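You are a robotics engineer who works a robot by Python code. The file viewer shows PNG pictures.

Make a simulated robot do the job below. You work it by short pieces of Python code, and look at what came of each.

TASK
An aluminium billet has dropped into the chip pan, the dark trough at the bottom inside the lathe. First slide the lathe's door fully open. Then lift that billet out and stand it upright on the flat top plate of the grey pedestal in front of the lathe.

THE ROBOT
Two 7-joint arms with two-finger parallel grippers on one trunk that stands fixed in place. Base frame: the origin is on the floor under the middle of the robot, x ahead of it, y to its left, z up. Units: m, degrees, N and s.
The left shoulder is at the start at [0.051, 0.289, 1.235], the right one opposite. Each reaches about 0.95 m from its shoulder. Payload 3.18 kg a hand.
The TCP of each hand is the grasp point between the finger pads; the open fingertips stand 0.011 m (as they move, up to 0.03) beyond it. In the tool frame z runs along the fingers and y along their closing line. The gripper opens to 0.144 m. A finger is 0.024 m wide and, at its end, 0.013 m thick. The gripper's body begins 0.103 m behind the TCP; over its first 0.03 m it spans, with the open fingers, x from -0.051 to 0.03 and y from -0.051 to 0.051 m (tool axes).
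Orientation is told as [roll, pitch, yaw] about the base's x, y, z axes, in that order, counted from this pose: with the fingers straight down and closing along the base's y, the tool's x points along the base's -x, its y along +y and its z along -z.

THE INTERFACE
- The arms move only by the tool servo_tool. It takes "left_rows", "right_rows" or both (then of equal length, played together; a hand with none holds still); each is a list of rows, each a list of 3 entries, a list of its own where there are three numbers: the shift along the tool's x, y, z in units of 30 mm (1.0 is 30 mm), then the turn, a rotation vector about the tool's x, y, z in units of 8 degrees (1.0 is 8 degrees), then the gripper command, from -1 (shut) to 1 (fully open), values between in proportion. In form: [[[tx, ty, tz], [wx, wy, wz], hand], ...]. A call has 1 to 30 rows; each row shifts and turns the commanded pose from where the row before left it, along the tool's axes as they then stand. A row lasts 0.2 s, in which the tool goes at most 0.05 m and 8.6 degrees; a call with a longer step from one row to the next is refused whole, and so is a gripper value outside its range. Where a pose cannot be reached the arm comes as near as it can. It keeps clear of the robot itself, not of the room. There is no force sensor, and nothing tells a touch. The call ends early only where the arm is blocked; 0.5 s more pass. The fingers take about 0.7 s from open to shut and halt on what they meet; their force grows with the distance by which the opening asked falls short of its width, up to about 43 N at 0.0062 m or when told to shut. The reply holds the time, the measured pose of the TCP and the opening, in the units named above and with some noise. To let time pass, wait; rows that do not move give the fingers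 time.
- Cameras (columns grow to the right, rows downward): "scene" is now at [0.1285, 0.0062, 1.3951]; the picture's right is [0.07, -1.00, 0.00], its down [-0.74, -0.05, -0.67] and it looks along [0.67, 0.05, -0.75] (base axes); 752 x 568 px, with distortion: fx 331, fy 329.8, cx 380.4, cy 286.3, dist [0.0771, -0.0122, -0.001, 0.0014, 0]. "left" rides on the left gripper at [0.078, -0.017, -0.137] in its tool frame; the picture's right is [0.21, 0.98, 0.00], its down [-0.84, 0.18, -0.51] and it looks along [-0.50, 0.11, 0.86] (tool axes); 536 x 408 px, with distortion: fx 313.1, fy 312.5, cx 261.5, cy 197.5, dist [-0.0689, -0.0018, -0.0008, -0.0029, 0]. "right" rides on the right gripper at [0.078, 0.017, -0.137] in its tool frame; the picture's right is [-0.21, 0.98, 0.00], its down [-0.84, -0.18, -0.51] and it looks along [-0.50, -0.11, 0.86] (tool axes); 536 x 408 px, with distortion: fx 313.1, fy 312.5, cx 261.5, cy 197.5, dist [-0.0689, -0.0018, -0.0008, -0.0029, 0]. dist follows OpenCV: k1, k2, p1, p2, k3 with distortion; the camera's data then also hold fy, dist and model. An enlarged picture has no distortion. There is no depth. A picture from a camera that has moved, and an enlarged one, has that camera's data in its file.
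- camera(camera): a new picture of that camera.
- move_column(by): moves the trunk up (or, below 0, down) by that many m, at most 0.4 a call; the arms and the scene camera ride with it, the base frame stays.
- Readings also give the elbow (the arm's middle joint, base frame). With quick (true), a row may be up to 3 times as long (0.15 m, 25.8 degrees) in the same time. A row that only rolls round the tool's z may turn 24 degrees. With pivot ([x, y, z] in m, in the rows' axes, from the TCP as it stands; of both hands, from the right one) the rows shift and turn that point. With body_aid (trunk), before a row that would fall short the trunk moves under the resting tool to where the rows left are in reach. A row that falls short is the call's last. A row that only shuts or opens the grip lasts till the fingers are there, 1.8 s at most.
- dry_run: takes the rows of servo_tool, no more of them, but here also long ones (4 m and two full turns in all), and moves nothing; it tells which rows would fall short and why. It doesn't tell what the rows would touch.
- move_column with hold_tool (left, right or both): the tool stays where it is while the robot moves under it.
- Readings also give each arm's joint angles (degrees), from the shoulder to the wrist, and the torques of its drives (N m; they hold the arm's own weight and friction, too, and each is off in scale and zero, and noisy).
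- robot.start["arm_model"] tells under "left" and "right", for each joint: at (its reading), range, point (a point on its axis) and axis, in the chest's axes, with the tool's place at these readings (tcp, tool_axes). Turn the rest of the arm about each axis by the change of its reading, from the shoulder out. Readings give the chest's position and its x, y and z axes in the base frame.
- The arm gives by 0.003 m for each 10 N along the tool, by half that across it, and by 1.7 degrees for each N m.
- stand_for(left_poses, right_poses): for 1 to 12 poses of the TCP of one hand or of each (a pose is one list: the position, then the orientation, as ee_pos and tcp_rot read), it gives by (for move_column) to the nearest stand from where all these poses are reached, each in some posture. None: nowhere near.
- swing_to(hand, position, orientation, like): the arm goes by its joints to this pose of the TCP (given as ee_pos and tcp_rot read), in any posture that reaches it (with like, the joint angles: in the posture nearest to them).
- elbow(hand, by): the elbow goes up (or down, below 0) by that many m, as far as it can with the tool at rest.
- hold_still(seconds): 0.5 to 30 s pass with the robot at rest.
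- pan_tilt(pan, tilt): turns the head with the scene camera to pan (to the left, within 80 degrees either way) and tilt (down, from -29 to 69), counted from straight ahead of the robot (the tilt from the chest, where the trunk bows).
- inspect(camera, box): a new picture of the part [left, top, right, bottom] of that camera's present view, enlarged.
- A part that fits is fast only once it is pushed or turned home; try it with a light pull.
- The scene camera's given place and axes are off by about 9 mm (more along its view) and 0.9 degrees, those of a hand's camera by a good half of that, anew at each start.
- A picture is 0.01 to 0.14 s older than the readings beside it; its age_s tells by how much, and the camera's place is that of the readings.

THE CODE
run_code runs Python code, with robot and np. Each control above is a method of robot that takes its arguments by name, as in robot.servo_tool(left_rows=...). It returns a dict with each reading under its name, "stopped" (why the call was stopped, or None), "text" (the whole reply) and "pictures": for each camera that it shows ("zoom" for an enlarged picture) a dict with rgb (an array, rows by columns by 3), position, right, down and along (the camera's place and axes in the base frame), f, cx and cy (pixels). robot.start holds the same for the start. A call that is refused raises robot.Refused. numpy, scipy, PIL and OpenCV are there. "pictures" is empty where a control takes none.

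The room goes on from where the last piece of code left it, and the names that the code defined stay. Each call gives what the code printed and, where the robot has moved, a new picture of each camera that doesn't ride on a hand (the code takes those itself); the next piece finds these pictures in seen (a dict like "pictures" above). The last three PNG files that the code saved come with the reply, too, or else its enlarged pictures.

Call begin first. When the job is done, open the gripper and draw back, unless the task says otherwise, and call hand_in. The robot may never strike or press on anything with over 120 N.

Request:
begin()

```text
The code runs in /workdir/runs/start0.
time_s: 0.0
left_ee_pos: [0.334, 0.0774, 1.4385]
left_tcp_rot: [0.0, -0.1, 0.0]
left_opening: 0.1438
left_joint angles: [148.9, 17.0, -90.8, 80.5, -93.0, 146.1, -163.8]
left_joint torques: [13.32, 2.23, 4.36, -5.21, -0.07, -0.07, -0.04]
left_elbow: [0.2386, 0.3673, 1.541]
right_ee_pos: [0.2876, -0.1862, 1.4406]
right_tcp_rot: [0.0, 0.0, -0.1]
right_opening: 0.1435
right_joint angles: [152.1, 33.4, -89.0, 93.9, -99.5, 157.6, -172.5]
right_joint torques: [16.28, 1.35, 2.89, -8.9, 0.27, 0.24, -0.09]
right_elbow: [0.1983, -0.4636, 1.5182]
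trunk travel left (down, up): [-0.314, 0.055]
chest position: [0.0306, -0.0, 1.2355]
chest axes: [[1.0, 0.0004, -0.0046], [-0.0004, 1.0, 0.0], [0.0046, 0.0, 1.0]]
head pan, tilt: [4.0, 48.2]
at 0 s; pictures: scene
```

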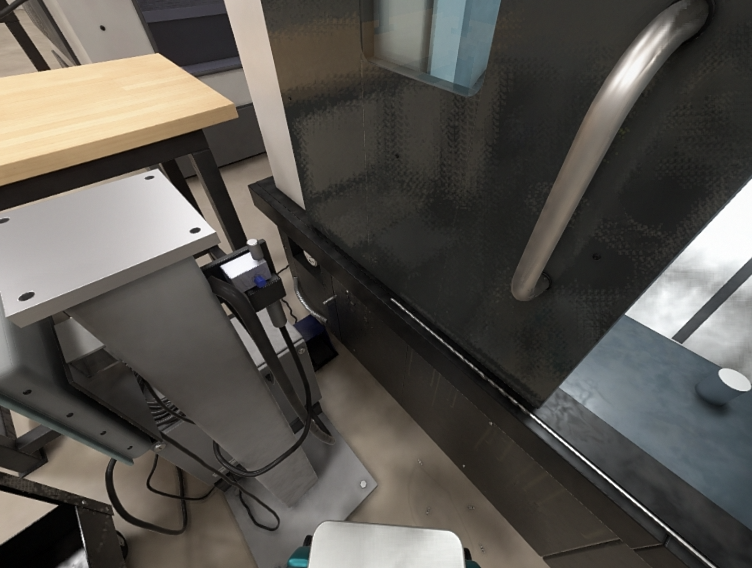

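```python
import json
from PIL import Image
print(robot.start.keys())
print(robot.start["arm_model"])
print(robot.start["text"])
p=robot.start["pictures"]["scene"]
print({k:v for k,v in p.items() if k!='rgb'})
def save(p,name,scale=1):
    im=Image.fromarray(p['rgb'].astype(np.uint8))
    if scale!=1: im=im.resize((int(im.width*scale),int(im.height*scale)),Image.LANCZOS)
    im.save(name)
P={'s0':p}
for c in ['left','right']:
    r=robot.camera(camera=c)
    P[c+'0']=r['pictures'][c]
    print({k:v for k,v in P[c+'0'].items() if k!='rgb'})
    save(P[c+'0'],c+'0.png')
```

```text
dict_keys(['stopped', 'text', 'time_s', 'left_ee_pos', 'left_tcp_rot', 'left_opening', 'left_joint angles', 'left_joint torques', 'left_elbow', 'right_ee_pos', 'right_tcp_rot', 'right_opening', 'right_joint angles', 'right_joint torques', 'right_elbow', 'trunk travel left (down, up)', 'chest position', 'chest axes', 'head pan, tilt', 'pictures', 'arm_model'])
{'left': {'at': [148.9, 17.0, -90.83, 80.51, -92.96, 146.06, -163.77], 'range': [[-66.0, 170.0], [-23.0, 147.0], [-147.0, 147.0], [2.0, 144.0], [-164.0, 164.0], [-164.0, 164.0], [-172.0, 172.0]], 'point': [[0.02, 0.2156, 0.0], [0.02, 0.2886, 0.0], [0.074, 0.3205, 0.0894], [0.2049, 0.3651, 0.3057], [0.2454, 0.2828, 0.3699], [0.3008, 0.0784, 0.4555], [0.3011, 0.0783, 0.4005]], 'axis': [[0.0, -1.0, 0.0], [-0.8563, 0.0, 0.5165], [-0.4939, -0.2924, -0.8189], [0.854, 0.0139, -0.5201], [-0.2426, 0.8949, -0.3745], [0.2384, 0.8327, 0.4998], [-0.0044, 0.0018, 1.0]], 'slides': [False, False, False, False, False, False, False], 'tcp': [0.3019, 0.0779, 0.2045], 'tool_axes': [[-1.0, -0.0016, -0.0044], [-0.0016, 1.0, -0.0018], [0.0044, -0.0018, -1.0]]}, 'right': {'at': [152.11, 33.42, -88.98, 93.86, -99.53, 157.62, -172.46], 'range': [[-66.0, 170.0], [-23.0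, 147.0], [-147.0, 147.0], [2.0, 144.0], [-164.0, 164.0], [-164.0, 164.0], [-172.0, 172.0]], 'point': [[0.02, -0.2156, 0.0], [0.02, -0.2886, 0.0], [0.0627, -0.3487, 0.0806], [0.1697, -0.463, 0.284], [0.2055, -0.3849, 0.3558], [0.2546, -0.1862, 0.4573], [0.2549, -0.1862, 0.4023]], 'axis': [[0.0, -1.0, 0.0], [0.8839, 0.0, -0.4678], [0.3904, -0.5508, 0.7377], [-0.8883, -0.0148, 0.459], [0.2151, 0.8697, 0.4442], [-0.1116, 0.8584, -0.5006], [0.0046, 0.0001, -1.0]], 'slides': [False, False, False, False, False, False, False], 'tcp': [0.2558, -0.1862, 0.2063], 'tool_axes': [[-1.0, -0.0003, -0.0046], [-0.0003, 1.0, 0.0001], [0.0046, 0.0001, -1.0]]}}
time_s: 0.0
left_ee_pos: [0.334, 0.0774, 1.4385]
left_tcp_rot: [0.0, -0.1, 0.0]
left_opening: 0.1438
left_joint angles: [148.9, 17.0, -90.8, 80.5, -93.0, 146.1, -163.8]
left_joint torques: [13.32, 2.23, 4.36, -5.21, -0.07, -0.07, -0.04]
left_elbow: [0.2386, 0.3673, 1.541]
right_ee_pos: [0.2876, -0.1862, 1.4406]
right_tcp_rot: [0.0, 0.0, -0.1]
right_opening: 0.1435
right_joint angles: [152.1, 33.4, -89.0, 93.9, -99.5, 157.6, -172.5]
right_joint torques: [16.28, 1.35, 2.89, -8.9, 0.27, 0.24, -0.09]
right_elbow: [0.1983, -0.4636, 1.5182]
trunk travel left (down, up): [-0.314, 0.055]
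chest position: [0.0306, -0.0, 1.2355]
chest axes: [[1.0, 0.0004, -0.0046], [-0.0004, 1.0, 0.0], [0.0046, 0.0, 1.0]]
head pan, tilt: [4.0, 48.2]
{'position': array([0.1285, 0.0062, 1.3951]), 'right': array([ 0.0703, -0.9975,  0.    ]), 'down': array([-0.7433, -0.0524, -0.667 ]), 'along': array([ 0.6653,  0.0469, -0.7451]), 'f': 331.0, 'cx': 380.4, 'cy': 286.3, 'fy': 329.8, 'dist': array([ 0.0771, -0.0122, -0.001 ,  0.0014,  0.    ]), 'model': 'radial', 'age_s': 0.048}
{'position': array([0.2562, 0.0615, 1.5758]), 'right': array([-0.2103,  0.9777, -0.0024]), 'down': array([0.842 , 0.1823, 0.5078]), 'along': array([ 0.4968,  0.1047, -0.8614]), 'f': 313.1, 'cx': 261.5, 'cy': 197.5, 'fy': 312.5, 'dist': array([-0.0689, -0.0018, -0.0008, -0.0029,  0.    ]), 'model': 'radial', 'age_s': 0.036}
{'position': array([ 0.21  , -0.1688,  1.5778]), 'right': array([2.079e-01, 9.781e-01, 5.000e-04]), 'down': array([ 0.8425, -0.1793,  0.508 ]), 'along': array([ 0.497 , -0.1051, -0.8614]), 'f': 313.1, 'cx': 261.5, 'cy': 197.5, 'fy': 312.5, 'dist': array([-0.0689, -0.0018, -0.0008, -0.0029,  0.    ]), 'model': 'radial', 'age_s': 0.024}
at 0 s; pictures: left0.png, right0.png
```

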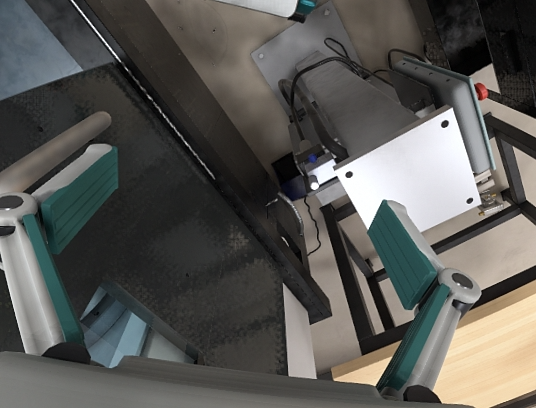

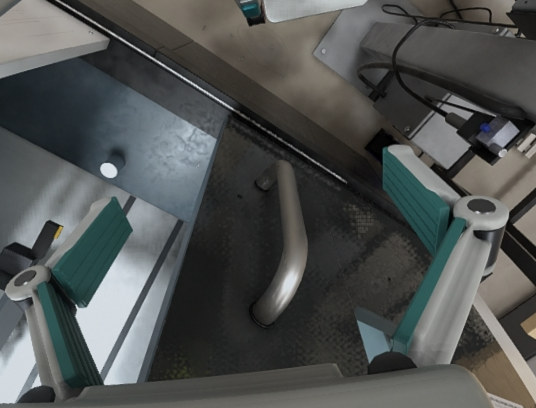

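```python
for i,(pan,tilt) in enumerate([(-40,45),(-35,10),(20,15)]):
    r=robot.pan_tilt(pan=pan,tilt=tilt)
    if 'scene' not in r['pictures']:
        r=robot.camera(camera='scene')
    P['s%d'%(i+1)]=r['pictures']['scene']
    print({k:v for k,v in P['s%d'%(i+1)].items() if k in('position','right','down','along')})
    save(P['s%d'%(i+1)],'s%d.png'%(i+1))
```

```text
{'position': array([ 0.1109, -0.058 ,  1.4001]), 'right': array([-0.6415, -0.7671,  0.    ]), 'down': array([-0.5417,  0.453 , -0.7081]), 'along': array([ 0.5432, -0.4542, -0.7061])}
{'position': array([ 0.1279, -0.0606,  1.4619]), 'right': array([-0.5746, -0.8184,  0.    ]), 'down': array([-0.1411,  0.0991, -0.985 ]), 'along': array([ 0.8062, -0.566 , -0.1724])}
{'position': array([0.1409, 0.0362, 1.4526]), 'right': array([ 0.3422, -0.9396,  0.    ]), 'down': array([-0.2424, -0.0883, -0.9662]), 'along': array([ 0.9078,  0.3306, -0.258 ])}
at 5 s; pictures: scene, s1.png, s2.png, s3.png
```

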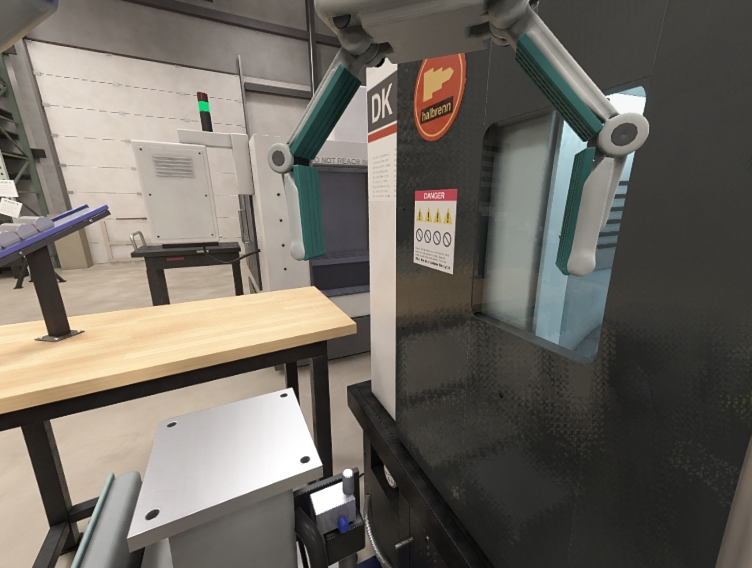

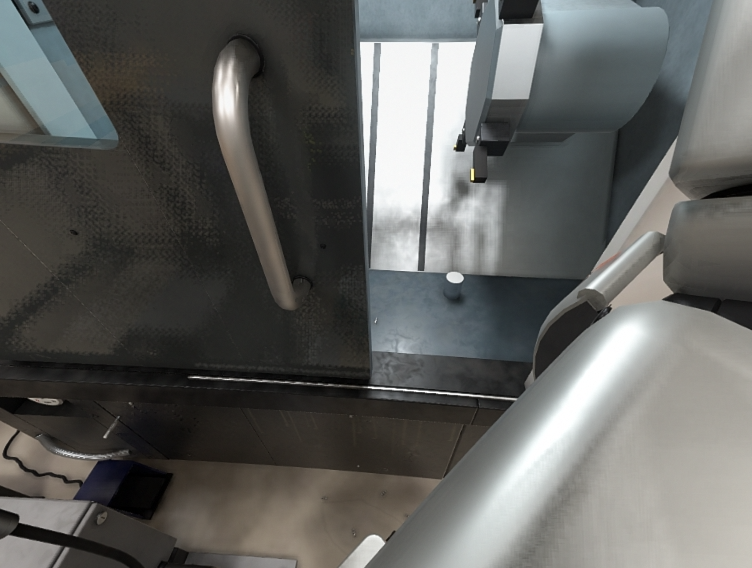

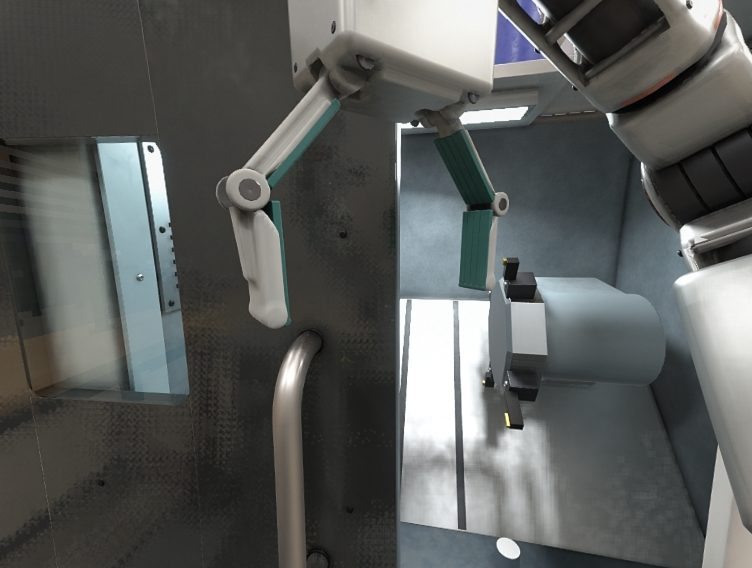

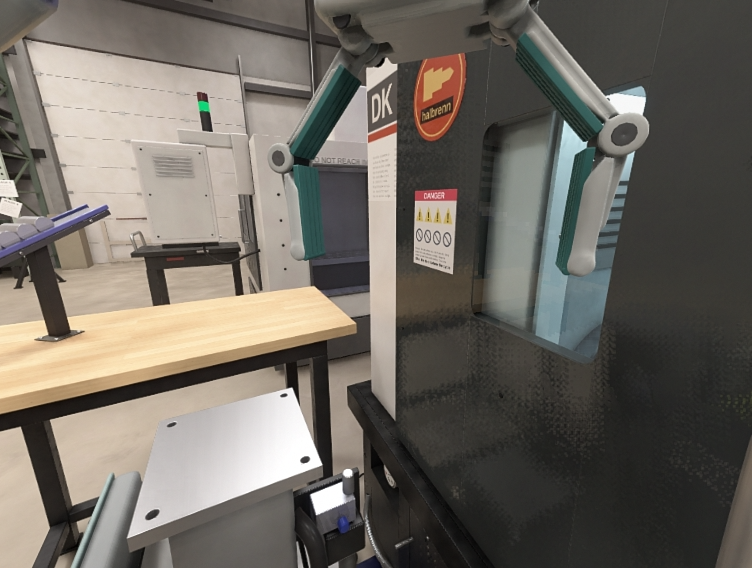

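```python
import cv2
from scipy.spatial.transform import Rotation as Rot
np.set_printoptions(precision=4,suppress=True)
def KD(p):
    K=np.array([[p['f'],0,p['cx']],[0,p.get('fy',p['f']),p['cy']],[0,0,1.]])
    D=np.array(p.get('dist',np.zeros(5)),float) if p.get('dist') is not None else np.zeros(5)
    return K,D
def Rc(p): return np.array([p['right'],p['down'],p['along']],float).T
def ray(p,u,v):
    K,D=KD(p)
    x=cv2.undistortPointsIter(np.array([[[u,v]]],float),K,D,None,None,(3,100,1e-9))[0,0]
    d=Rc(p)@np.array([x[0],x[1],1.]); return np.array(p['position'],float),d/np.linalg.norm(d)
def proj(p,X):
    K,D=KD(p); X=np.atleast_2d(np.array(X,float))
    Y=(X-p['position'])@Rc(p)
    return cv2.projectPoints(Y,np.zeros(3),np.zeros(3),K,D)[0][:,0]
def tri(obs):
    A=np.zeros((3,3));b=np.zeros(3);R=[]
    for k,u,v in obs:
        o,d=ray(P[k] if isinstance(k,str) else k,u,v);M=np.eye(3)-np.outer(d,d);A+=M;b+=M@o;R.append((o,M))
    X=np.linalg.solve(A,b)
    return X,np.array([np.linalg.norm(M@(X-o)) for o,M in R])
def onplane(k,u,v,n=(0,0,1),c=0):
    o,d=ray(P[k] if isinstance(k,str) else k,u,v);n=np.array(n,float)
    return o+d*(c-n@o)/(n@d)
print('billet',tri([('s0',734,379),('s1',455,277),('s2',508,548),('right0',109,170)]))
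print('handle bottom',tri([('s0',525,293),('s1',290,303),('right0',284,165)]))
print('handle bottom mount',tri([('s0',541,285),('s1',302,284),('right0',264,183),('s2',318,560)]))
print('handle top mount',tri([('s0',695,12),('s1',243,55),('right0',263,314),('s2',311,343)]))
print('door corner',tri([('s0',538,406),('s1',371,384),('right0',229,108)]))
print('bolt',tri([('s0',596,257),('s1',323,245),('s2',350,510),('right0',240,196)]))
print('bolt2',tri([('s0',397,156),('s1',74,232),('s2',101,483),('right0',389,279),('s3',501,396),('left0',187,274)]))
print('hole1',tri([('s0',150,177),('s3',283,394)]))
print('hole2',tri([('s0',195,230),('s3',305,460)]))
print('hole3',tri([('s0',27,296),('s3',152,514),('left0',445,124)]))
print('hole4',tri([('s0',3,220),('s3',171,425),('left0',470,201)]))
```

```text
billet (array([ 0.5244, -0.7069,  0.7117]), array([0.0041, 0.0072, 0.0023, 0.0122]))
handle bottom (array([ 0.4665, -0.1781,  1.0198]), array([0.0053, 0.0056, 0.0023]))
handle bottom mount (array([ 0.516 , -0.2253,  0.9911]), array([0.0051, 0.0066, 0.0028, 0.0039]))
handle top mount (array([ 0.5233, -0.2276,  1.3187]), array([0.0068, 0.0086, 0.0058, 0.0062]))
door corner (array([ 0.4168, -0.2925,  0.7154]), array([0.0116, 0.0107, 0.0119]))
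bolt (array([ 0.494 , -0.2654,  1.0696]), array([0.0016, 0.0059, 0.0008, 0.0048]))
bolt2 (array([0.7704, 0.0144, 1.0714]), array([0.0041, 0.0111, 0.0043, 0.0066, 0.0014, 0.0107]))
hole1 (array([0.5244, 0.3421, 1.1508]), array([0.003, 0.003]))
hole2 (array([0.413 , 0.2306, 1.1577]), array([0.0032, 0.0032]))
hole3 (array([0.3266, 0.3559, 1.1354]), array([0.0066, 0.003 , 0.0037]))
hole4 (array([0.4394, 0.4718, 1.1311]), array([0.0076, 0.0037, 0.0051]))
at 5 s; pictures: none, as the robot has not moved
```

```python
def shot(name,cam='scene',sc=1,sv=True):
    r=robot.camera(camera=cam); P[name]=r['pictures'][cam]
    if sv: save(P[name],name+'.png',sc)
    return P[name]
def zoom(name,cam,box):
    r=robot.inspect(camera=cam,box=box); P[name]=r['pictures']['zoom']; save(P[name],name+'.png'); return P[name]
robot.pan_tilt(pan=-62,tilt=30); shot('s4')
robot.pan_tilt(pan=-45,tilt=40); shot('s5',sv=False)
u,v=proj(P['s5'],[0.5244,-0.7069,0.69])[0]
zoom('z1','scene',[int(u-60),int(v-45),int(u+60),int(v+45)])
print({k:v for k,v in P['z1'].items() if k!='rgb'},P['z1']['rgb'].shape)
zoom('z2','right',[0,0,268,204])
```

```text
{'position': array([ 0.1086, -0.067 ,  1.4081]), 'right': array([-0.707 , -0.7072,  0.    ]), 'down': array([-0.4546,  0.4544, -0.7661]), 'along': array([ 0.5418, -0.5416, -0.6428]), 'f': 2083.3, 'cx': 60.8, 'cy': 147.0, 'age_s': 0.027} (567, 752, 3)
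at 8 s; pictures: scene, s4.png, z1.png, z2.png
```

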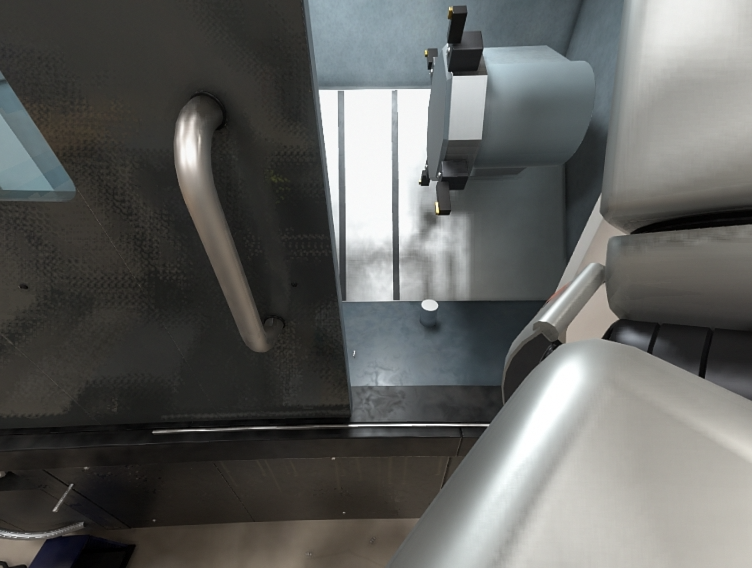

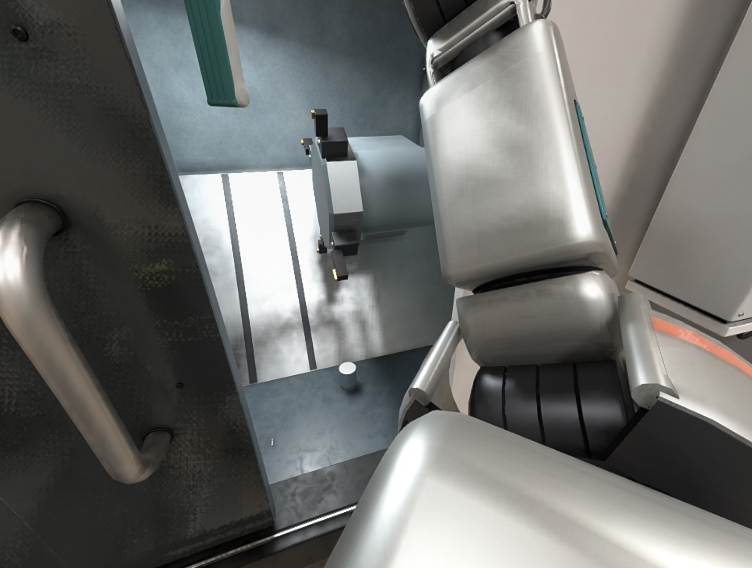

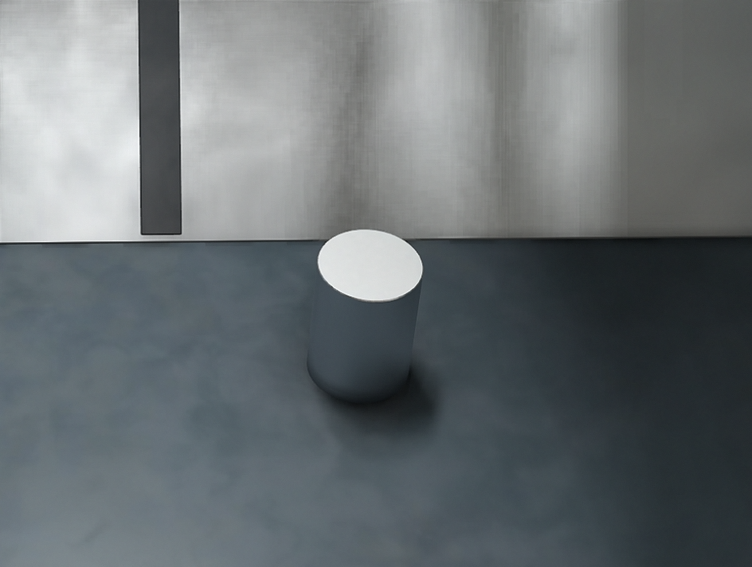

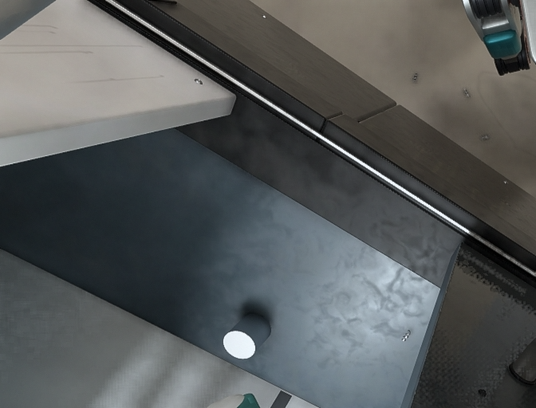

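```python
from scipy.optimize import least_squares
AM=robot.start['arm_model']
R0=np.diag([-1.,1,-1])
def rpy2R(r): return Rot.from_euler('xyz',r,degrees=True).as_matrix()@R0
def R2rpy(R): return Rot.from_matrix(R@R0.T).as_euler('xyz',degrees=True)
S={}
def upd(r):
    for k,v in r.items():
        if k not in('pictures','text'): S[k]=v
    return r
def state(): return upd(robot.camera(camera='scene'))
state()
def chest(): return np.array(S['chest position'],float),np.array(S['chest axes'],float).T
def rodr(a,t):
    a=a/np.linalg.norm(a);K=np.array([[0,-a[2],a[1]],[a[2],0,-a[0]],[-a[1],a[0],0]])
    return np.eye(3)+np.sin(t)*K+(1-np.cos(t))*K@K
def fk(h,q,ch=None):
    m=AM[h];R=np.eye(3);t=np.zeros(3);pts=[]
    for i in range(7):
        p=np.array(m['point'][i]);pts.append(R@p+t)
        Ri=rodr(np.array(m['axis'][i]),np.radians(q[i]-m['at'][i]))
        t=R@(p-Ri@p)+t;R=R@Ri
    cp,cR=ch if ch is not None else chest()
    tcp=R@np.array(m['tcp'])+t;Rt=R@np.array(m['tool_axes']).T
    return cR@tcp+cp,cR@Rt,np.array(pts)@cR.T+cp
for h in['left','right']:
    a=fk(h,S[h+'_joint angles']);print(a[0],R2rpy(a[1]),S[h+'_ee_pos'],S[h+'_elbow']);print(a[2])
def ik(h,pos,R,q0,ch=None,w=1e-4):
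    rg=np.array(AM[h]['range'],float);q0=np.clip(np.array(q0,float),rg[:,0]+1.1,rg[:,1]-1.1)
    def f(q):
        p,Rt,_=fk(h,q,ch)
        return np.r_[p-pos,0.3*Rot.from_matrix(Rt@R.T).as_rotvec(),w*np.radians(q-q0)*10]
    s=least_squares(f,q0,bounds=(rg[:,0]+1,rg[:,1]-1),x_scale=57.)
    return s.x,np.linalg.norm(s.fun[:6])
U=np.array([0.7071,0.7071,0]);Dn=np.array([0.7071,-0.7071,0]);Z=np.array([0,0,1.])
def mkR(z,x):
    z=np.array(z,float);z/=np.linalg.norm(z);x=np.array(x,float);x=x-z*(x@z);x/=np.linalg.norm(x)
    return np.array([x,np.cross(z,x),z]).T
rng=np.random.default_rng(0)
def sols(h,pos,R,n=14,ch=None):
    rg=np.array(AM[h]['range'],float);out=[]
    for i in range(n):
        q0=S[h+'_joint angles'] if i==0 else rng.uniform(rg[:,0]*.8,rg[:,1]*.8)
        q,e=ik(h,pos,R,q0,ch)
        if e<2e-3: out.append(q)
    return out
for xs in (1,-1):
    R=mkR(Dn,xs*Z);pos=np.array([0.467,-0.178,1.2])-0.12*Dn
    print('cam up' if xs>0 else 'cam down',R2rpy(R))
    for q in sols('left',pos,R): print(np.round(q),fk('left',q)[2][3])
print(S)
```

```text
Traceback (most recent call last):
  File "code5", line 28, in <module>
    a=fk(h,S[h+'_joint angles']);print(a[0],R2rpy(a[1]),S[h+'_ee_pos'],S[h+'_elbow']);print(a[2])
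           ~^^^^^^^^^^^^^^^^^^^
KeyError: 'left_joint angles'
at 8 s; pictures: none, as the robot has not moved
```

```python
print(S)
def state(): return upd(robot.hold_still(seconds=0.5))
state()
for h in['left','right']:
    a=fk(h,S[h+'_joint angles']);print(a[0],R2rpy(a[1]),S[h+'_ee_pos'],S[h+'_elbow']);print(a[2])
def ik(h,pos,R,q0,ch=None,w=1e-4):
    rg=np.array(AM[h]['range'],float);q0=np.clip(np.array(q0,float),rg[:,0]+1.1,rg[:,1]-1.1)
    def f(q):
        p,Rt,_=fk(h,q,ch)
        return np.r_[p-pos,0.3*Rot.from_matrix(Rt@R.T).as_rotvec(),w*np.radians(q-q0)*10]
    s=least_squares(f,q0,bounds=(rg[:,0]+1,rg[:,1]-1),x_scale=57.,max_nfev=60)
    return s.x,np.linalg.norm(s.fun[:6])
U=np.array([0.7071,0.7071,0]);Dn=np.array([0.7071,-0.7071,0]);Z=np.array([0,0,1.])
def mkR(z,x):
    z=np.array(z,float);z/=np.linalg.norm(z);x=np.array(x,float);x=x-z*(x@z);x/=np.linalg.norm(x)
    return np.array([x,np.cross(z,x),z]).T
rng=np.random.default_rng(0)
def sols(h,pos,R,n=14,ch=None):
    rg=np.array(AM[h]['range'],float);out=[]
    for i in range(n):
        q0=S[h+'_joint angles'] if i==0 else rng.uniform(rg[:,0]*.8,rg[:,1]*.8)
        q,e=ik(h,pos,R,q0,ch)
        if e<2e-3: out.append(q)
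    return out
for xs in (1,-1):
    R=mkR(Dn,xs*Z);pos=np.array([0.467,-0.178,1.2])-0.12*Dn
    print('cam up' if xs>0 else 'cam down',R2rpy(R))
    for q in sols('left',pos,R): print(np.round(q),fk('left',q)[2][3])
print(S)
```

```text
{'stopped': None, 'taken': ''}
[0.3334 0.0779 1.4387] [-0.107   0.0058  0.0775] [0.3341, 0.0772, 1.4385] [0.2386, 0.3673, 1.541]
[[0.0506 0.2156 1.2354]
 [0.0506 0.2886 1.2354]
 [0.105  0.3205 1.3246]
 [0.2369 0.3651 1.5402]
 [0.2777 0.2828 1.6043]
 [0.3334 0.0784 1.6897]
 [0.3335 0.0783 1.6347]]
[ 0.2873 -0.1861  1.4403] [-0.0463  0.0352  0.0937] [0.2875, -0.1863, 1.4406] [0.2007, -0.4621, 1.5183]
[[ 0.0506 -0.2156  1.2354]
 [ 0.0506 -0.2886  1.2354]
 [ 0.0937 -0.3487  1.3158]
 [ 0.2017 -0.4629  1.5187]
 [ 0.2379 -0.3847  1.5903]
 [ 0.2874 -0.1859  1.6913]
 [ 0.2874 -0.1859  1.6363]]
solution.py:74: UserWarning: Gimbal lock detected. Setting third angle to zero since it is not possible to uniquely determine all angles.
cam up [-135.   90.    0.]
cam down [-45. -90.   0.]
{'stopped': None, 'taken': '', 'time_s': 8.2, 'left_ee_pos': [0.3341, 0.0772, 1.4385], 'left_tcp_rot': [0.0, -0.1, 0.0], 'left_opening': 0.1438, 'left_joint angles': [148.9, 17.0, -90.8, 80.5, -93.0, 146.1, -163.8], 'left_joint torques': [13.16, 2.03, 4.35, -5.41, -0.06, -0.01, -0.04], 'left_elbow': [0.2386, 0.3673, 1.541], 'right_ee_pos': [0.2875, -0.1863, 1.4406], 'right_tcp_rot': [0.0, 0.0, -0.1], 'right_opening': 0.1435, 'right_joint angles': [152.1, 33.4, -89.0, 93.9, -99.5, 157.6, -172.5], 'right_joint torques': [16.12, 1.22, 3.12, -8.87, 0.27, 0.22, -0.06], 'right_elbow': [0.2007, -0.4621, 1.5183], 'trunk travel left (down, up)': [-0.314, 0.055], 'chest position': [0.0306, -0.0, 1.2355], 'chest axes': [[1.0, 0.0, -0.0047], [0.0, 1.0, 0.0], [0.0047, 0.0, 1.0]], 'head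 pan, tilt': [-45.0, 40.0]}
at 8 s; pictures: scene
```

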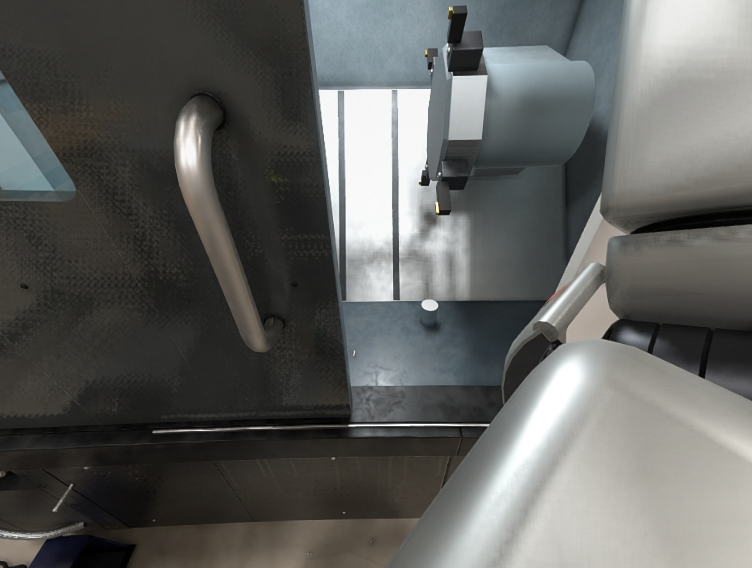

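```python
import warnings,time;warnings.filterwarnings('ignore')
for xs in (1,-1):
    R=mkR(Dn,xs*Z)
    for back in (0.12,0.0):
        pos=np.array([0.467,-0.178,1.2])-back*Dn
        t=time.time()
        rg=np.array(AM['left']['range'],float)
        res=[ik('left',pos,R,rng.uniform(rg[:,0]*.8,rg[:,1]*.8)) for i in range(8)]
        res.sort(key=lambda x:x[1])
        print(xs,back,time.time()-t)
        for q,e in res[:4]: print('  ',np.round(q),round(e,4),fk('left',q)[2][3])
        print(robot.stand_for(left_poses=[list(pos)+list(R2rpy(R))])['text'])
for e in (2,40,80,120,144):
    q=np.array(AM['left']['at']);q[3]=e;pts=fk('left',q)[2];print(e,np.linalg.norm(pts[5]-pts[1]))
for e in (0,60,120,164):
    q=np.array(AM['left']['at']);q[5]=e;a=fk('left',q);pts=a[2];d=pts[5]-pts[4];print(e,np.degrees(np.arccos(d@a[1][:,2]/np.linalg.norm(d))))
```

```text
1 0.12 0.8074643611907959
   [-13. -22. -47. 143.  19. -65. 171.] 0.0353 [-0.0029  0.1312  0.9101]
   [ -23.  -22.  -35.  143. -163.   58.  -67.] 0.0803 [-0.0557  0.1355  0.9211]
   [ -23.  -22.  -35.  143. -163.   58.  -67.] 0.0803 [-0.0557  0.1355  0.9211]
   [ -23.  -22.  -35.  143. -163.   58.  -67.] 0.0803 [-0.0557  0.1355  0.9211]
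by: None
1 0.0 1.2605361938476562
   [ 17. -19. -48. 126. 154.  72. -17.] 0.0 [0.1697 0.1462 0.9207]
   [ 20. -17. -49. 126. 153.  73. -13.] 0.0 [0.1849 0.1587 0.9214]
   [ 71.   8. -82. 126. 149.  83.  50.] 0.0 [0.3966 0.3093 1.1199]
   [  36.   -5.  -57.  126.   13.  -76. -128.] 0.0 [0.2732 0.2278 0.9521]
by: 0.0
-1 0.12 1.4061341285705566
   [ -3. -22. -49. 143. 151.  78. 144.] 0.0239 [0.0537 0.1302 0.9062]
   [ -3. -22. -49. 143.  15. -78.   8.] 0.024 [0.0539 0.1302 0.9062]
   [  1. -19. -50. 143.  14. -79.  14.] 0.024 [0.0776 0.1491 0.8988]
   [ 39.   5. -66. 143.  14. -90.  68.] 0.024 [0.2889 0.2942 0.9585]
by: None
-1 0.0 1.3495464324951172
   [ 75.   9. -85. 126.  17. -84. 102.] 0.0 [0.4029 0.3118 1.1412]
   [ 45.  -0. -63. 126.  14. -78.  65.] 0.0 [0.3168 0.2595 0.9868]
   [ 15. -21. -47. 126.  14. -72.  20.] 0.0 [0.1583 0.1365 0.9211]
   [ 14. -22. -46. 126.  14. -72.  18.] 0.0 [0.152  0.1313 0.9216]
by: 0.0
2 0.7009578566129739
40 0.6792211189999418
80 0.5766990827524036
120 0.40488635353261493
144 0.27708141073873105
0 nan
60 51.32127587961613
120 97.17714024928655
164 118.08326803651748
at 8 s; pictures: scene
```

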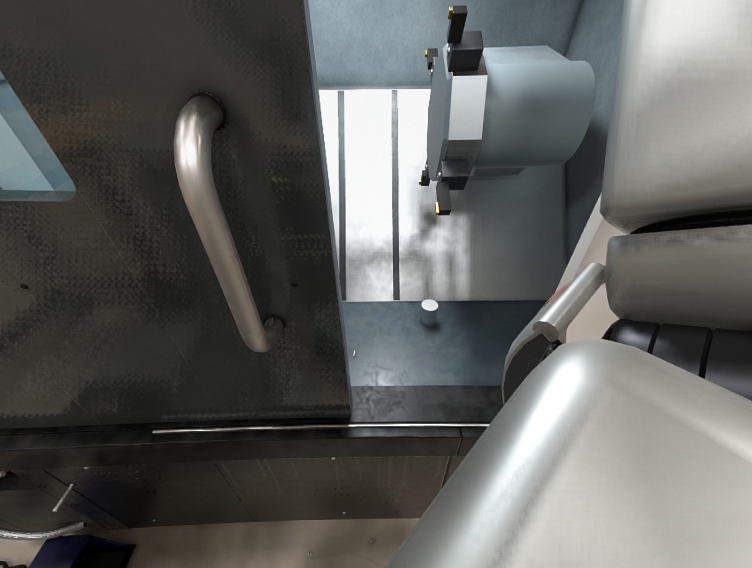

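```python
def L(X): X=np.array(X,float);return np.stack([X@U,X@Dn,X[...,2]],-1)
def W(a,d,z): return a*U+d*Dn+z*Z
for nm,k,u,v,d in [('door left bottom','s3',398,420,.537),('door left top','s3',398,70,.537),('door left s0','s0',305,212,.537),('rail end','s3',368,383,.54),('rail end s0','s0',272,177,.54),
  ('door right bot','s5',351,421,.537),('door right top','s5',304,2,.537),('door right s2','s2',397,125,.537),('door right z2','z2',461,240,.537),
  ('rail left end','s5',153,432,.525),('rail','s5',485,424,.525),('rail','s0',392,299,.525),('rail','s0',712,566,.525),
  ('jamb bottom front','z2',236,95,.56),('jamb front','z2',0,140,.56),('jamb bottom back','z2',230,115,.6),('jamb','s5',603,195,.6),('jamb','s5',555,295,.6),('top','s2',520,62,.56)]:
    print(nm,L(onplane(k,u,v,Dn,d)))
print('turret tool',L(tri([('s5',440,210),('s1',474,176),('s2',508,421),('s4',337,273),('right0',59,232)])[0]))
print('chip',tri([('s5',354,353),('s1',376,321),('s4',272,441),('z2',405,335)]))
print('slot bottom',L(tri([('s5',396,300),('s1',421,270),('s4',313,369),('s2',463,529),('z2',285,394),('s0',680,341)])[0]))
robot.pan_tilt(pan=-75,tilt=0); shot('s6')
robot.pan_tilt(pan=-5,tilt=5); shot('s7')
robot.pan_tilt(pan=45,tilt=45); shot('s8')
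```

```text
door left bottom [0.9793 0.537  0.7272]
door left top [1.0118 0.537  1.7677]
door left s0 [1.028  0.537  0.6803]
rail end [1.2453 0.54   0.7183]
rail end s0 [1.2503 0.54   0.7171]
door right bot [0.1012 0.537  0.632 ]
door right top [0.1    0.537  1.4035]
door right s2 [0.0993 0.537  1.5763]
door right z2 [0.0856 0.537  0.6427]
rail left end [0.5675 0.525  0.62  ]
rail [-0.2174  0.525   0.6453]
rail [0.5476 0.525  0.6354]
rail [-0.2199  0.525   0.6546]
jamb bottom front [-0.3269  0.56    0.5429]
jamb front [-0.3105  0.56    1.0476]
jamb bottom back [-0.3326  0.6     0.5223]
jamb [-0.2993  0.6     1.1854]
jamb [-0.2983  0.6     0.9872]
top [-0.0296  0.56    1.6359]
turret tool [-0.1116  0.8452  1.0437]
chip (array([ 0.594 , -0.4507,  0.638 ]), array([0.005 , 0.0052, 0.0057, 0.0148]))
slot bottom [-0.031   0.9592  0.6524]
at 13 s; pictures: scene, s6.png, s7.png, s8.png
```

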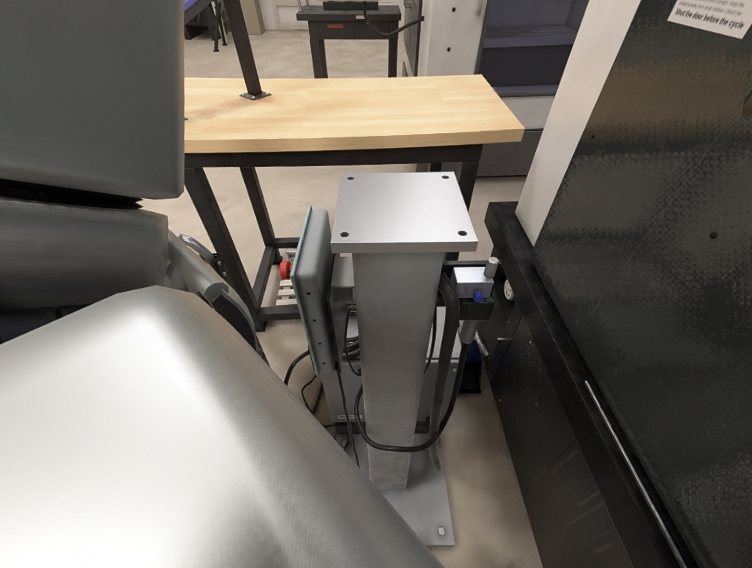

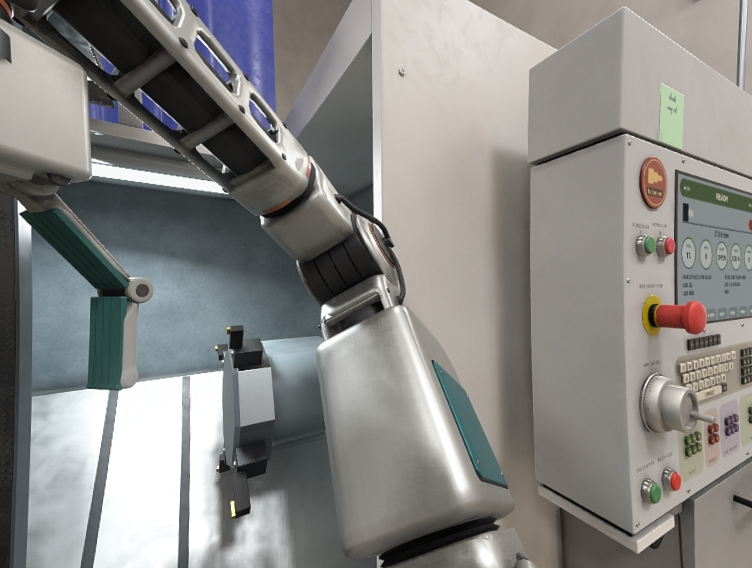

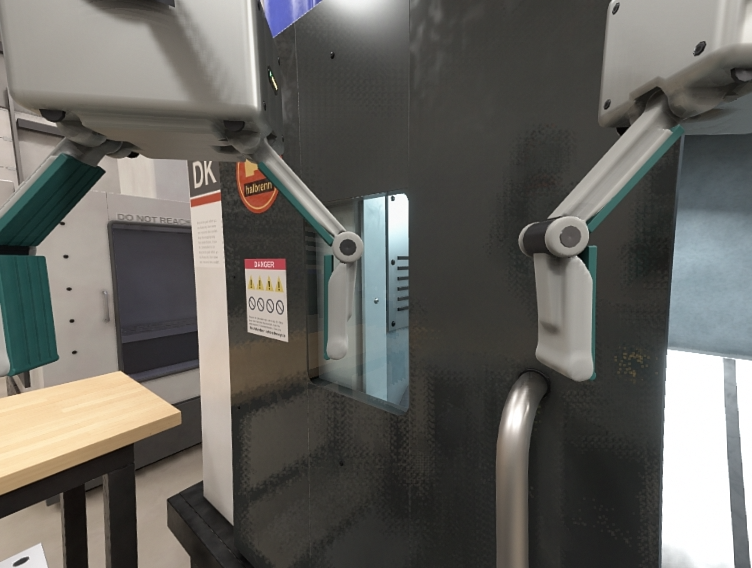

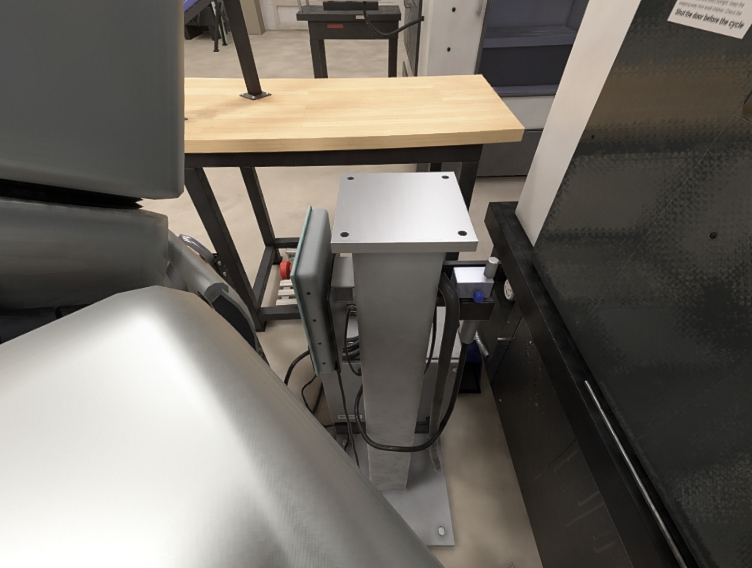

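```python
from scipy.spatial.transform import Slerp
G={'left':1.0,'right':1.0}
def pose(h): return np.array(S[h+'_ee_pos'],float),rpy2R(S[h+'_tcp_rot'])
def mkrows(p0,R0_,wps,g,step=0.025,ang=5.):
    rows=[];p,R=p0.copy(),R0_.copy()
    for p1,R1 in wps:
        p1=np.array(p1,float);rv=Rot.from_matrix(R.T@R1).as_rotvec()
        n=max(1,int(np.ceil(max(np.linalg.norm(p1-p)/step,np.degrees(np.linalg.norm(rv))/ang)-1e-6)))
        dp=(p1-p)/n;dR=Rot.from_rotvec(rv/n).as_matrix()
        for i in range(n):
            rows.append([[float(x) for x in R.T@dp/0.03],[float(x) for x in np.degrees(rv/n)/8],float(g)])
            p=p+dp;R=R@dR
    return rows
def rep(h):
    p,R=pose(h);print(h,'t',S['time_s'],'L',L(p),'xyz',p,'rot',S[h+'_tcp_rot'],'open',S[h+'_opening'],'\n   q',S[h+'_joint angles'],'elbowL',L(S[h+'_elbow']),'\n   tq',S[h+'_joint torques'],'stop',S['stopped'])
def move(h,wps,g=None,step=0.025,ang=5.,dry=False,quiet=False,start=None):
    if g is not None and not dry: G[h]=g
    p,R=start if start is not None else pose(h)
    rows=mkrows(p,R,wps,G[h],step,ang)
    if dry:
        print(robot.dry_run(**{h+'_rows':rows[:30]})['text']);return
    for i in range(0,len(rows),30):
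        r=upd(robot.servo_tool(**{h+'_rows':rows[i:i+30]}))
        if r['stopped']: print('STOPPED',r['text']);break
    if not quiet: rep(h)
    return r
def grip(h,g):
    G[h]=g;r=upd(robot.servo_tool(**{h+'_rows':[[[0,0,0],[0,0,0],float(g)]]}));rep(h);return r
def toolR(yaw,pitch,camup):
    f=np.array([np.cos(np.radians(yaw)),np.sin(np.radians(yaw)),0]);c,s=np.cos(np.radians(pitch)),np.sin(np.radians(pitch))
    z=c*f-s*Z;x=s*f+c*Z
    return mkR(z,x if camup else -x)
robot.pan_tilt(pan=-25,tilt=25)
p,R=pose('right')
move('right',[(p+np.array([-0.02,-0.03,0.11]),R)],dry=True)
r=move('right',[(p+np.array([-0.02,-0.03,0.11]),R)])
print(r['text'],r['pictures'].keys())
shot('right1','right')
```

```text
right hand would fall short: row 1, 2, 3, 4, 5 (row 1: joint 7 at its end (1 is at the shoulder); short by 0.018 m and 1.0 degrees; no clear posture reaches the last pose from here; it does with the tool turned by [11.0, -11.0, 0.0] degrees about the base axes; with body_aid the robot looks for a place from which the rows are in reach)
right t 15.8 L [0.0713 0.3348 1.4465] xyz [ 0.2872 -0.1863  1.4465] rot [0.7, -0.2, -0.4] open 0.1435 
   q [162.7, 32.7, -103.3, 93.0, -85.6, 146.8, -172.1] elbowL [-0.2122  0.4341  1.5414] 
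   tq [14.23, 1.61, 2.53, -9.56, 0.32, 0.14, -0.01] stop None
time_s: 15.8
left_ee_pos: [0.3339, 0.0776, 1.4385]
left_tcp_rot: [0.0, -0.1, 0.0]
left_opening: 0.1438
left_joint angles: [148.9, 17.0, -90.9, 80.5, -93.0, 146.1, -163.8]
left_joint torques: [13.53, 1.74, 4.3, -5.15, -0.03, 0.04, -0.03]
left_elbow: [0.2386, 0.3673, 1.541]
right_ee_pos: [0.2872, -0.1863, 1.4465]
right_tcp_rot: [0.7, -0.2, -0.4]
right_opening: 0.1435
right_joint angles: [162.7, 32.7, -103.3, 93.0, -85.6, 146.8, -172.1]
right_joint torques: [14.23, 1.61, 2.53, -9.56, 0.32, 0.14, -0.01]
right_elbow: [0.1569, -0.457, 1.5414]
right hand out of reach, approached as far as the arm can: row 1 (row 1: joint 7 at its end (1 is at the shoulder); short by 0.018 m and 1.0 degrees)
right joints allow a turn about the tool's z of: [340.0, 0.0]
trunk travel left (down, up): [-0.314, 0.055]
chest position: [0.0303, 0.0001, 1.2354]
chest axes: [[1.0, 0.0, -0.0045], [0.0, 1.0, -0.0001], [0.0045, 0.0001, 1.0]]
head pan, tilt: [-25.0, 25.1] dict_keys([])
at 16 s; pictures: scene, right1.png
```

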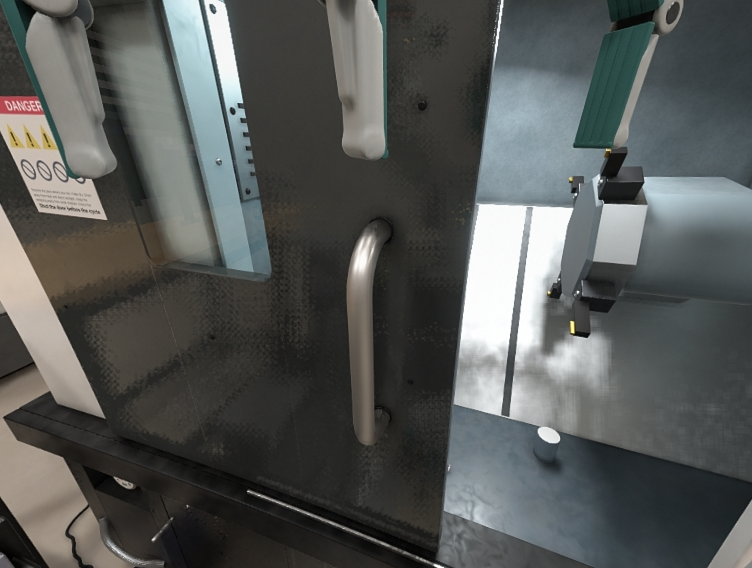

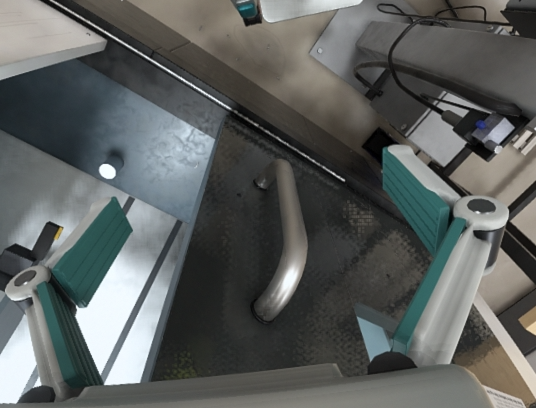

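```python
for u,v in [(530,165),(540,490),(382,100),(373,100),(382,300),(375,0)]:
    print('wall',L(onplane('s6',u,v,Dn,0.56)))
a0=L(onplane('s6',535,330,Dn,0.56))[0]
for u,v in [(628,135),(635,548),(625,8)]:
    print('panel',L(onplane('s6',u,v,U,a0)))
print('estop',L(onplane('s6',695,318,U,a0-0.05)))
print('panel corner tri',L(tri([('s6',540,488),('s4',630,282)])[0]))
for nm,o in dict(h1=[('s0',150,177),('s3',283,394),('s8',445,178)],h2=[('s0',195,230),('s3',305,460),('s8',462,233)],h3=[('s0',27,296),('s3',152,514),('left0',445,124),('s8',345,234)],h4=[('s0',3,220),('s3',171,425),('left0',470,201),('s8',350,178)]).items():
    X,e=tri(o);print(nm,L(X),e)
for u,v in [(90,122),(355,75),(355,45),(300,120)]: print(L(onplane('s6',u,v,Dn,0.8)))
```

```text
wall [-0.6236  0.56    1.7235]
wall [-0.6487  0.56    1.0649]
wall [-0.2791  0.56    1.7608]
wall [-0.2637  0.56    1.7566]
wall [-0.2795  0.56    1.4578]
wall [-0.267   0.56    1.8963]
panel [-0.6436  0.4034  1.7219]
panel [-0.6436  0.3992  1.0669]
panel [-0.6436  0.4157  1.9247]
estop [-0.6936  0.3379  1.4309]
panel corner tri [-0.5028  0.457   1.1645]
h1 [0.6072 0.1289 1.1528] [0.0032 0.0031 0.0019]
h2 [0.4542 0.129  1.1581] [0.0033 0.0032 0.0005]
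h3 [ 0.481  -0.0195  1.1371] [0.0071 0.0024 0.0034 0.0019]
h4 [ 0.6424 -0.0221  1.1327] [0.0076 0.0039 0.005  0.0011]
[0.0946 0.8    1.7289]
[-0.3497  0.8     1.9475]
[-0.35    0.8     2.0102]
[-0.225   0.8     1.8197]
at 16 s; pictures: none, as the robot has not moved
```

```python
ENV={'door':[0.09,1.3,0.53,0.62,0,2.2],'handle':[0.185,0.225,0.435,0.54,0.97,1.34],'jamb':[-1.5,-0.27,0.55,1.4,0,2.2],'panel':[-1.3,-0.5,0.28,0.6,1.0,2.0],
 'base':[-1.5,1.3,0.47,1.4,0,0.66],'ped':[0.43,0.68,-0.06,0.16,0,1.16],'pend':[0.42,0.75,-0.16,0.27,0,1.08],'turret':[-0.5,-0.05,0.76,1.2,1.0,1.5],'back':[-1,1,1.0,1.5,0,2.2],'roof':[-1,1,0.72,1.5,1.65,2.2],'bench':[0.95,1.7,-1.5,0.45,0,1.0]}
HS=[((0,0,-0.251),.05),((0,0,-0.2),.055),((-0.005,0,-0.14),.06),((0.078,0,-0.15),.035),((0,.055,-.085),.018),((0,-.055,-.085),.018),((0,.085,-.05),.018),((0,-.085,-.05),.018),((0,.08,-.02),.016),((0,-.08,-.02),.016),((0,.08,0.003),.014),((0,-.08,0.003),.014)]
def spheres(h,q,ch=None):
    p,R,pts=fk(h,q,ch);C=[];r=[];nm=[]
    for t in(.3,.5,.7): C.append(pts[1]+t*(pts[3]-pts[1]));r.append(.075);nm.append('upper')
    C.append(pts[3]);r.append(.06);nm.append('elbow')
    for t in(.25,.5,.75): C.append(pts[3]+t*(pts[5]-pts[3]));r.append(.05);nm.append('fore')
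    for i,(c,rr) in enumerate(HS): C.append(p+R@np.array(c));r.append(rr);nm.append('hand' if i<3 else 'cam' if i==3 else 'finger')
    return np.array(C),np.array(r),nm
def clear(h,q,ch=None,other=None,skip=(),n=3):
    C,r,nm=spheres(h,q,ch);Cl=L(C);out=[]
    for k,b in ENV.items():
        if k in skip: continue
        lo=np.array(b[0::2]);hi=np.array(b[1::2]);e=np.maximum(lo-Cl,Cl-hi)
        d=np.linalg.norm(np.maximum(e,0),axis=1)+np.minimum(e.max(1),0)-r
        i=d.argmin();out.append((round(float(d[i]),3),k,nm[i]))
    cp,cR=ch if ch is not None else chest()
    d=np.linalg.norm(C-(cp+cR@np.array([0.03,0,0.19])),axis=1)-r-0.11;i=d.argmin();out.append((round(float(d[i]),3),'head',nm[i]))
    if other is not None:
        C2,r2,nm2=spheres('left' if h=='right' else 'right',other,ch)
        d=np.linalg.norm(C[:,None]-C2[None],axis=2)-r[:,None]-r2[None];i,j=np.unravel_index(d.argmin(),d.shape);out.append((round(float(d[i,j]),3),'other '+nm2[j],nm[i]))
    return sorted(out)[:n]
def Q(h): return np.array(S[h+'_joint angles'],float)
print(clear('right',Q('right'),other=Q('left')));print(clear('left',Q('left')))
def plan(h,wps,q0=None,other=None,n=4,skip=(),ch=None,w=1e-4):
    q=Q(h) if q0 is None else q0;p,R,_=fk(h,q,ch)
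    for p1,R1 in wps:
        rv=Rot.from_matrix(R.T@R1).as_rotvec()
        for t in np.arange(1,n+1)/n:
            q,e=ik(h,p+t*(p1-p),R@Rot.from_rotvec(t*rv).as_matrix(),q,ch,w)
            print(np.round(q),round(e,3),'el',np.round(L(fk(h,q,ch)[2][3]),2),clear(h,q,ch,other,skip))
        p,R=p1,R1;print('-')
    return q
qr=plan('right',[(pose('right')[0],rpy2R([0,0,-60])),(W(-0.06,0.38,1.45),toolR(-135,90,False))],other=Q('left'))
Rl=toolR(-45,40,False)
ql=plan('left',[(W(0.204,0.456,1.24)-0.09*Rl[:,2],Rl),(W(0.204,0.456,1.24),Rl),(W(0.55,0.456,1.24),Rl)],other=qr,skip=('handle',))
```

```text
[(0.068, 'jamb', 'elbow'), (0.072, 'other finger', 'finger'), (0.126, 'head', 'finger')]
[(0.12, 'head', 'cam'), (0.156, 'ped', 'upper'), (0.201, 'pend', 'upper')]
[ 163.   32. -104.   93.  -85.  147. -157.] 0.0 el [-0.22  0.43  1.54] [(0.067, 'other finger', 'finger'), (0.07, 'jamb', 'elbow'), (0.131, 'door', 'hand')]
[ 164.   32. -105.   93.  -85.  146. -143.] 0.0 el [-0.22  0.43  1.54] [(0.071, 'other finger', 'finger'), (0.072, 'jamb', 'elbow'), (0.131, 'door', 'hand')]
[ 164.   32. -106.   93.  -84.  146. -128.] 0.0 el [-0.22  0.43  1.55] [(0.075, 'jamb', 'elbow'), (0.085, 'other finger', 'finger'), (0.13, 'head', 'cam')]
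[ 165.   32. -107.   93.  -84.  146. -114.] 0.0 el [-0.22  0.42  1.55] [(0.077, 'jamb', 'elbow'), (0.104, 'other finger', 'finger'), (0.121, 'handle', 'finger')]
-
[ 169.   35. -110.   95.  -85.  149. -100.] 0.0 el [-0.25  0.42  1.54] [(0.068, 'jamb', 'elbow'), (0.119, 'door', 'finger'), (0.125, 'handle', 'finger')]
[ 169.   40. -108.   97.  -94.  158.  -87.] 0.0 el [-0.27  0.44  1.52] [(0.052, 'jamb', 'elbow'), (0.092, 'door', 'finger'), (0.142, 'head', 'finger')]
[ 169.   46. -106.  101.  -99.  163.  -72.] 0.012 el [-0.29  0.45  1.5 ] [(0.038, 'jamb', 'elbow'), (0.101, 'door', 'finger'), (0.139, 'head', 'finger')]
[ 169.   51. -104.  104.  -99.  163.  -52.] 0.033 el [-0.31  0.47  1.48] [(0.025, 'jamb', 'elbow'), (0.127, 'panel', 'elbow'), (0.132, 'door', 'cam')]
-
[ 141.   16.  -80.   90.  -95.  128. -152.] 0.0 el [ 0.45 -0.06  1.52] [(0.079, 'head', 'cam'), (0.143, 'ped', 'upper'), (0.181, 'other cam', 'finger')]
[ 134.   15.  -75.  100. -102.  112. -144.] 0.0 el [ 0.47 -0.04  1.49] [(0.057, 'head', 'cam'), (0.132, 'ped', 'upper'), (0.173, 'other cam', 'hand')]
[ 127.   13.  -74.  109. -112.   99. -139.] 0.0 el [ 0.48 -0.01  1.46] [(0.067, 'head', 'cam'), (0.12, 'ped', 'upper'), (0.158, 'other finger', 'finger')]
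[ 120.   12.  -77.  115. -126.   86. -136.] 0.0 el [0.49 0.02 1.42] [(0.064, 'head', 'hand'), (0.106, 'ped', 'upper'), (0.127, 'door', 'finger')]
-
[ 118.   10.  -79.  114. -128.   84. -135.] 0.0 el [0.49 0.03 1.41] [(0.074, 'head', 'hand'), (0.102, 'ped', 'upper'), (0.109, 'door', 'finger')]
[ 117.    8.  -80.  112. -130.   83. -135.] 0.0 el [0.48 0.04 1.4 ] [(0.086, 'head', 'hand'), (0.092, 'door', 'finger'), (0.098, 'ped', 'upper')]
[ 115.    7.  -82.  110. -132.   81. -135.] 0.0 el [0.48 0.06 1.39] [(0.075, 'door', 'finger'), (0.094, 'ped', 'upper'), (0.099, 'head', 'hand')]
[ 114.    5.  -83.  108. -133.   80. -134.] 0.0 el [0.48 0.07 1.38] [(0.058, 'door', 'finger'), (0.09, 'ped', 'upper'), (0.114, 'head', 'hand')]
-
[ 110.   15.  -84.  107. -129.   75. -144.] 0.0 el [0.52 0.02 1.36] [(0.058, 'door', 'finger'), (0.072, 'ped', 'upper'), (0.14, 'pend', 'upper')]
[ 107.   23.  -83.  103. -124.   71. -155.] 0.0 el [ 0.56 -0.02  1.34] [(0.058, 'door', 'finger'), (0.06, 'ped', 'upper'), (0.13, 'pend', 'upper')]
[ 104.   29.  -82.   96. -117.   68. -169.] 0.0 el [ 0.57 -0.04  1.32] [(0.054, 'ped', 'upper'), (0.058, 'door', 'finger'), (0.123, 'pend', 'upper')]
[ 122.   30. -112.   90.  -90.   42. -171.] 0.02 el [ 0.55 -0.08  1.4 ] [(0.056, 'door', 'finger'), (0.098, 'ped', 'upper'), (0.147, 'pend', 'upper')]
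-
at 16 s; pictures: none, as the robot has not moved
```

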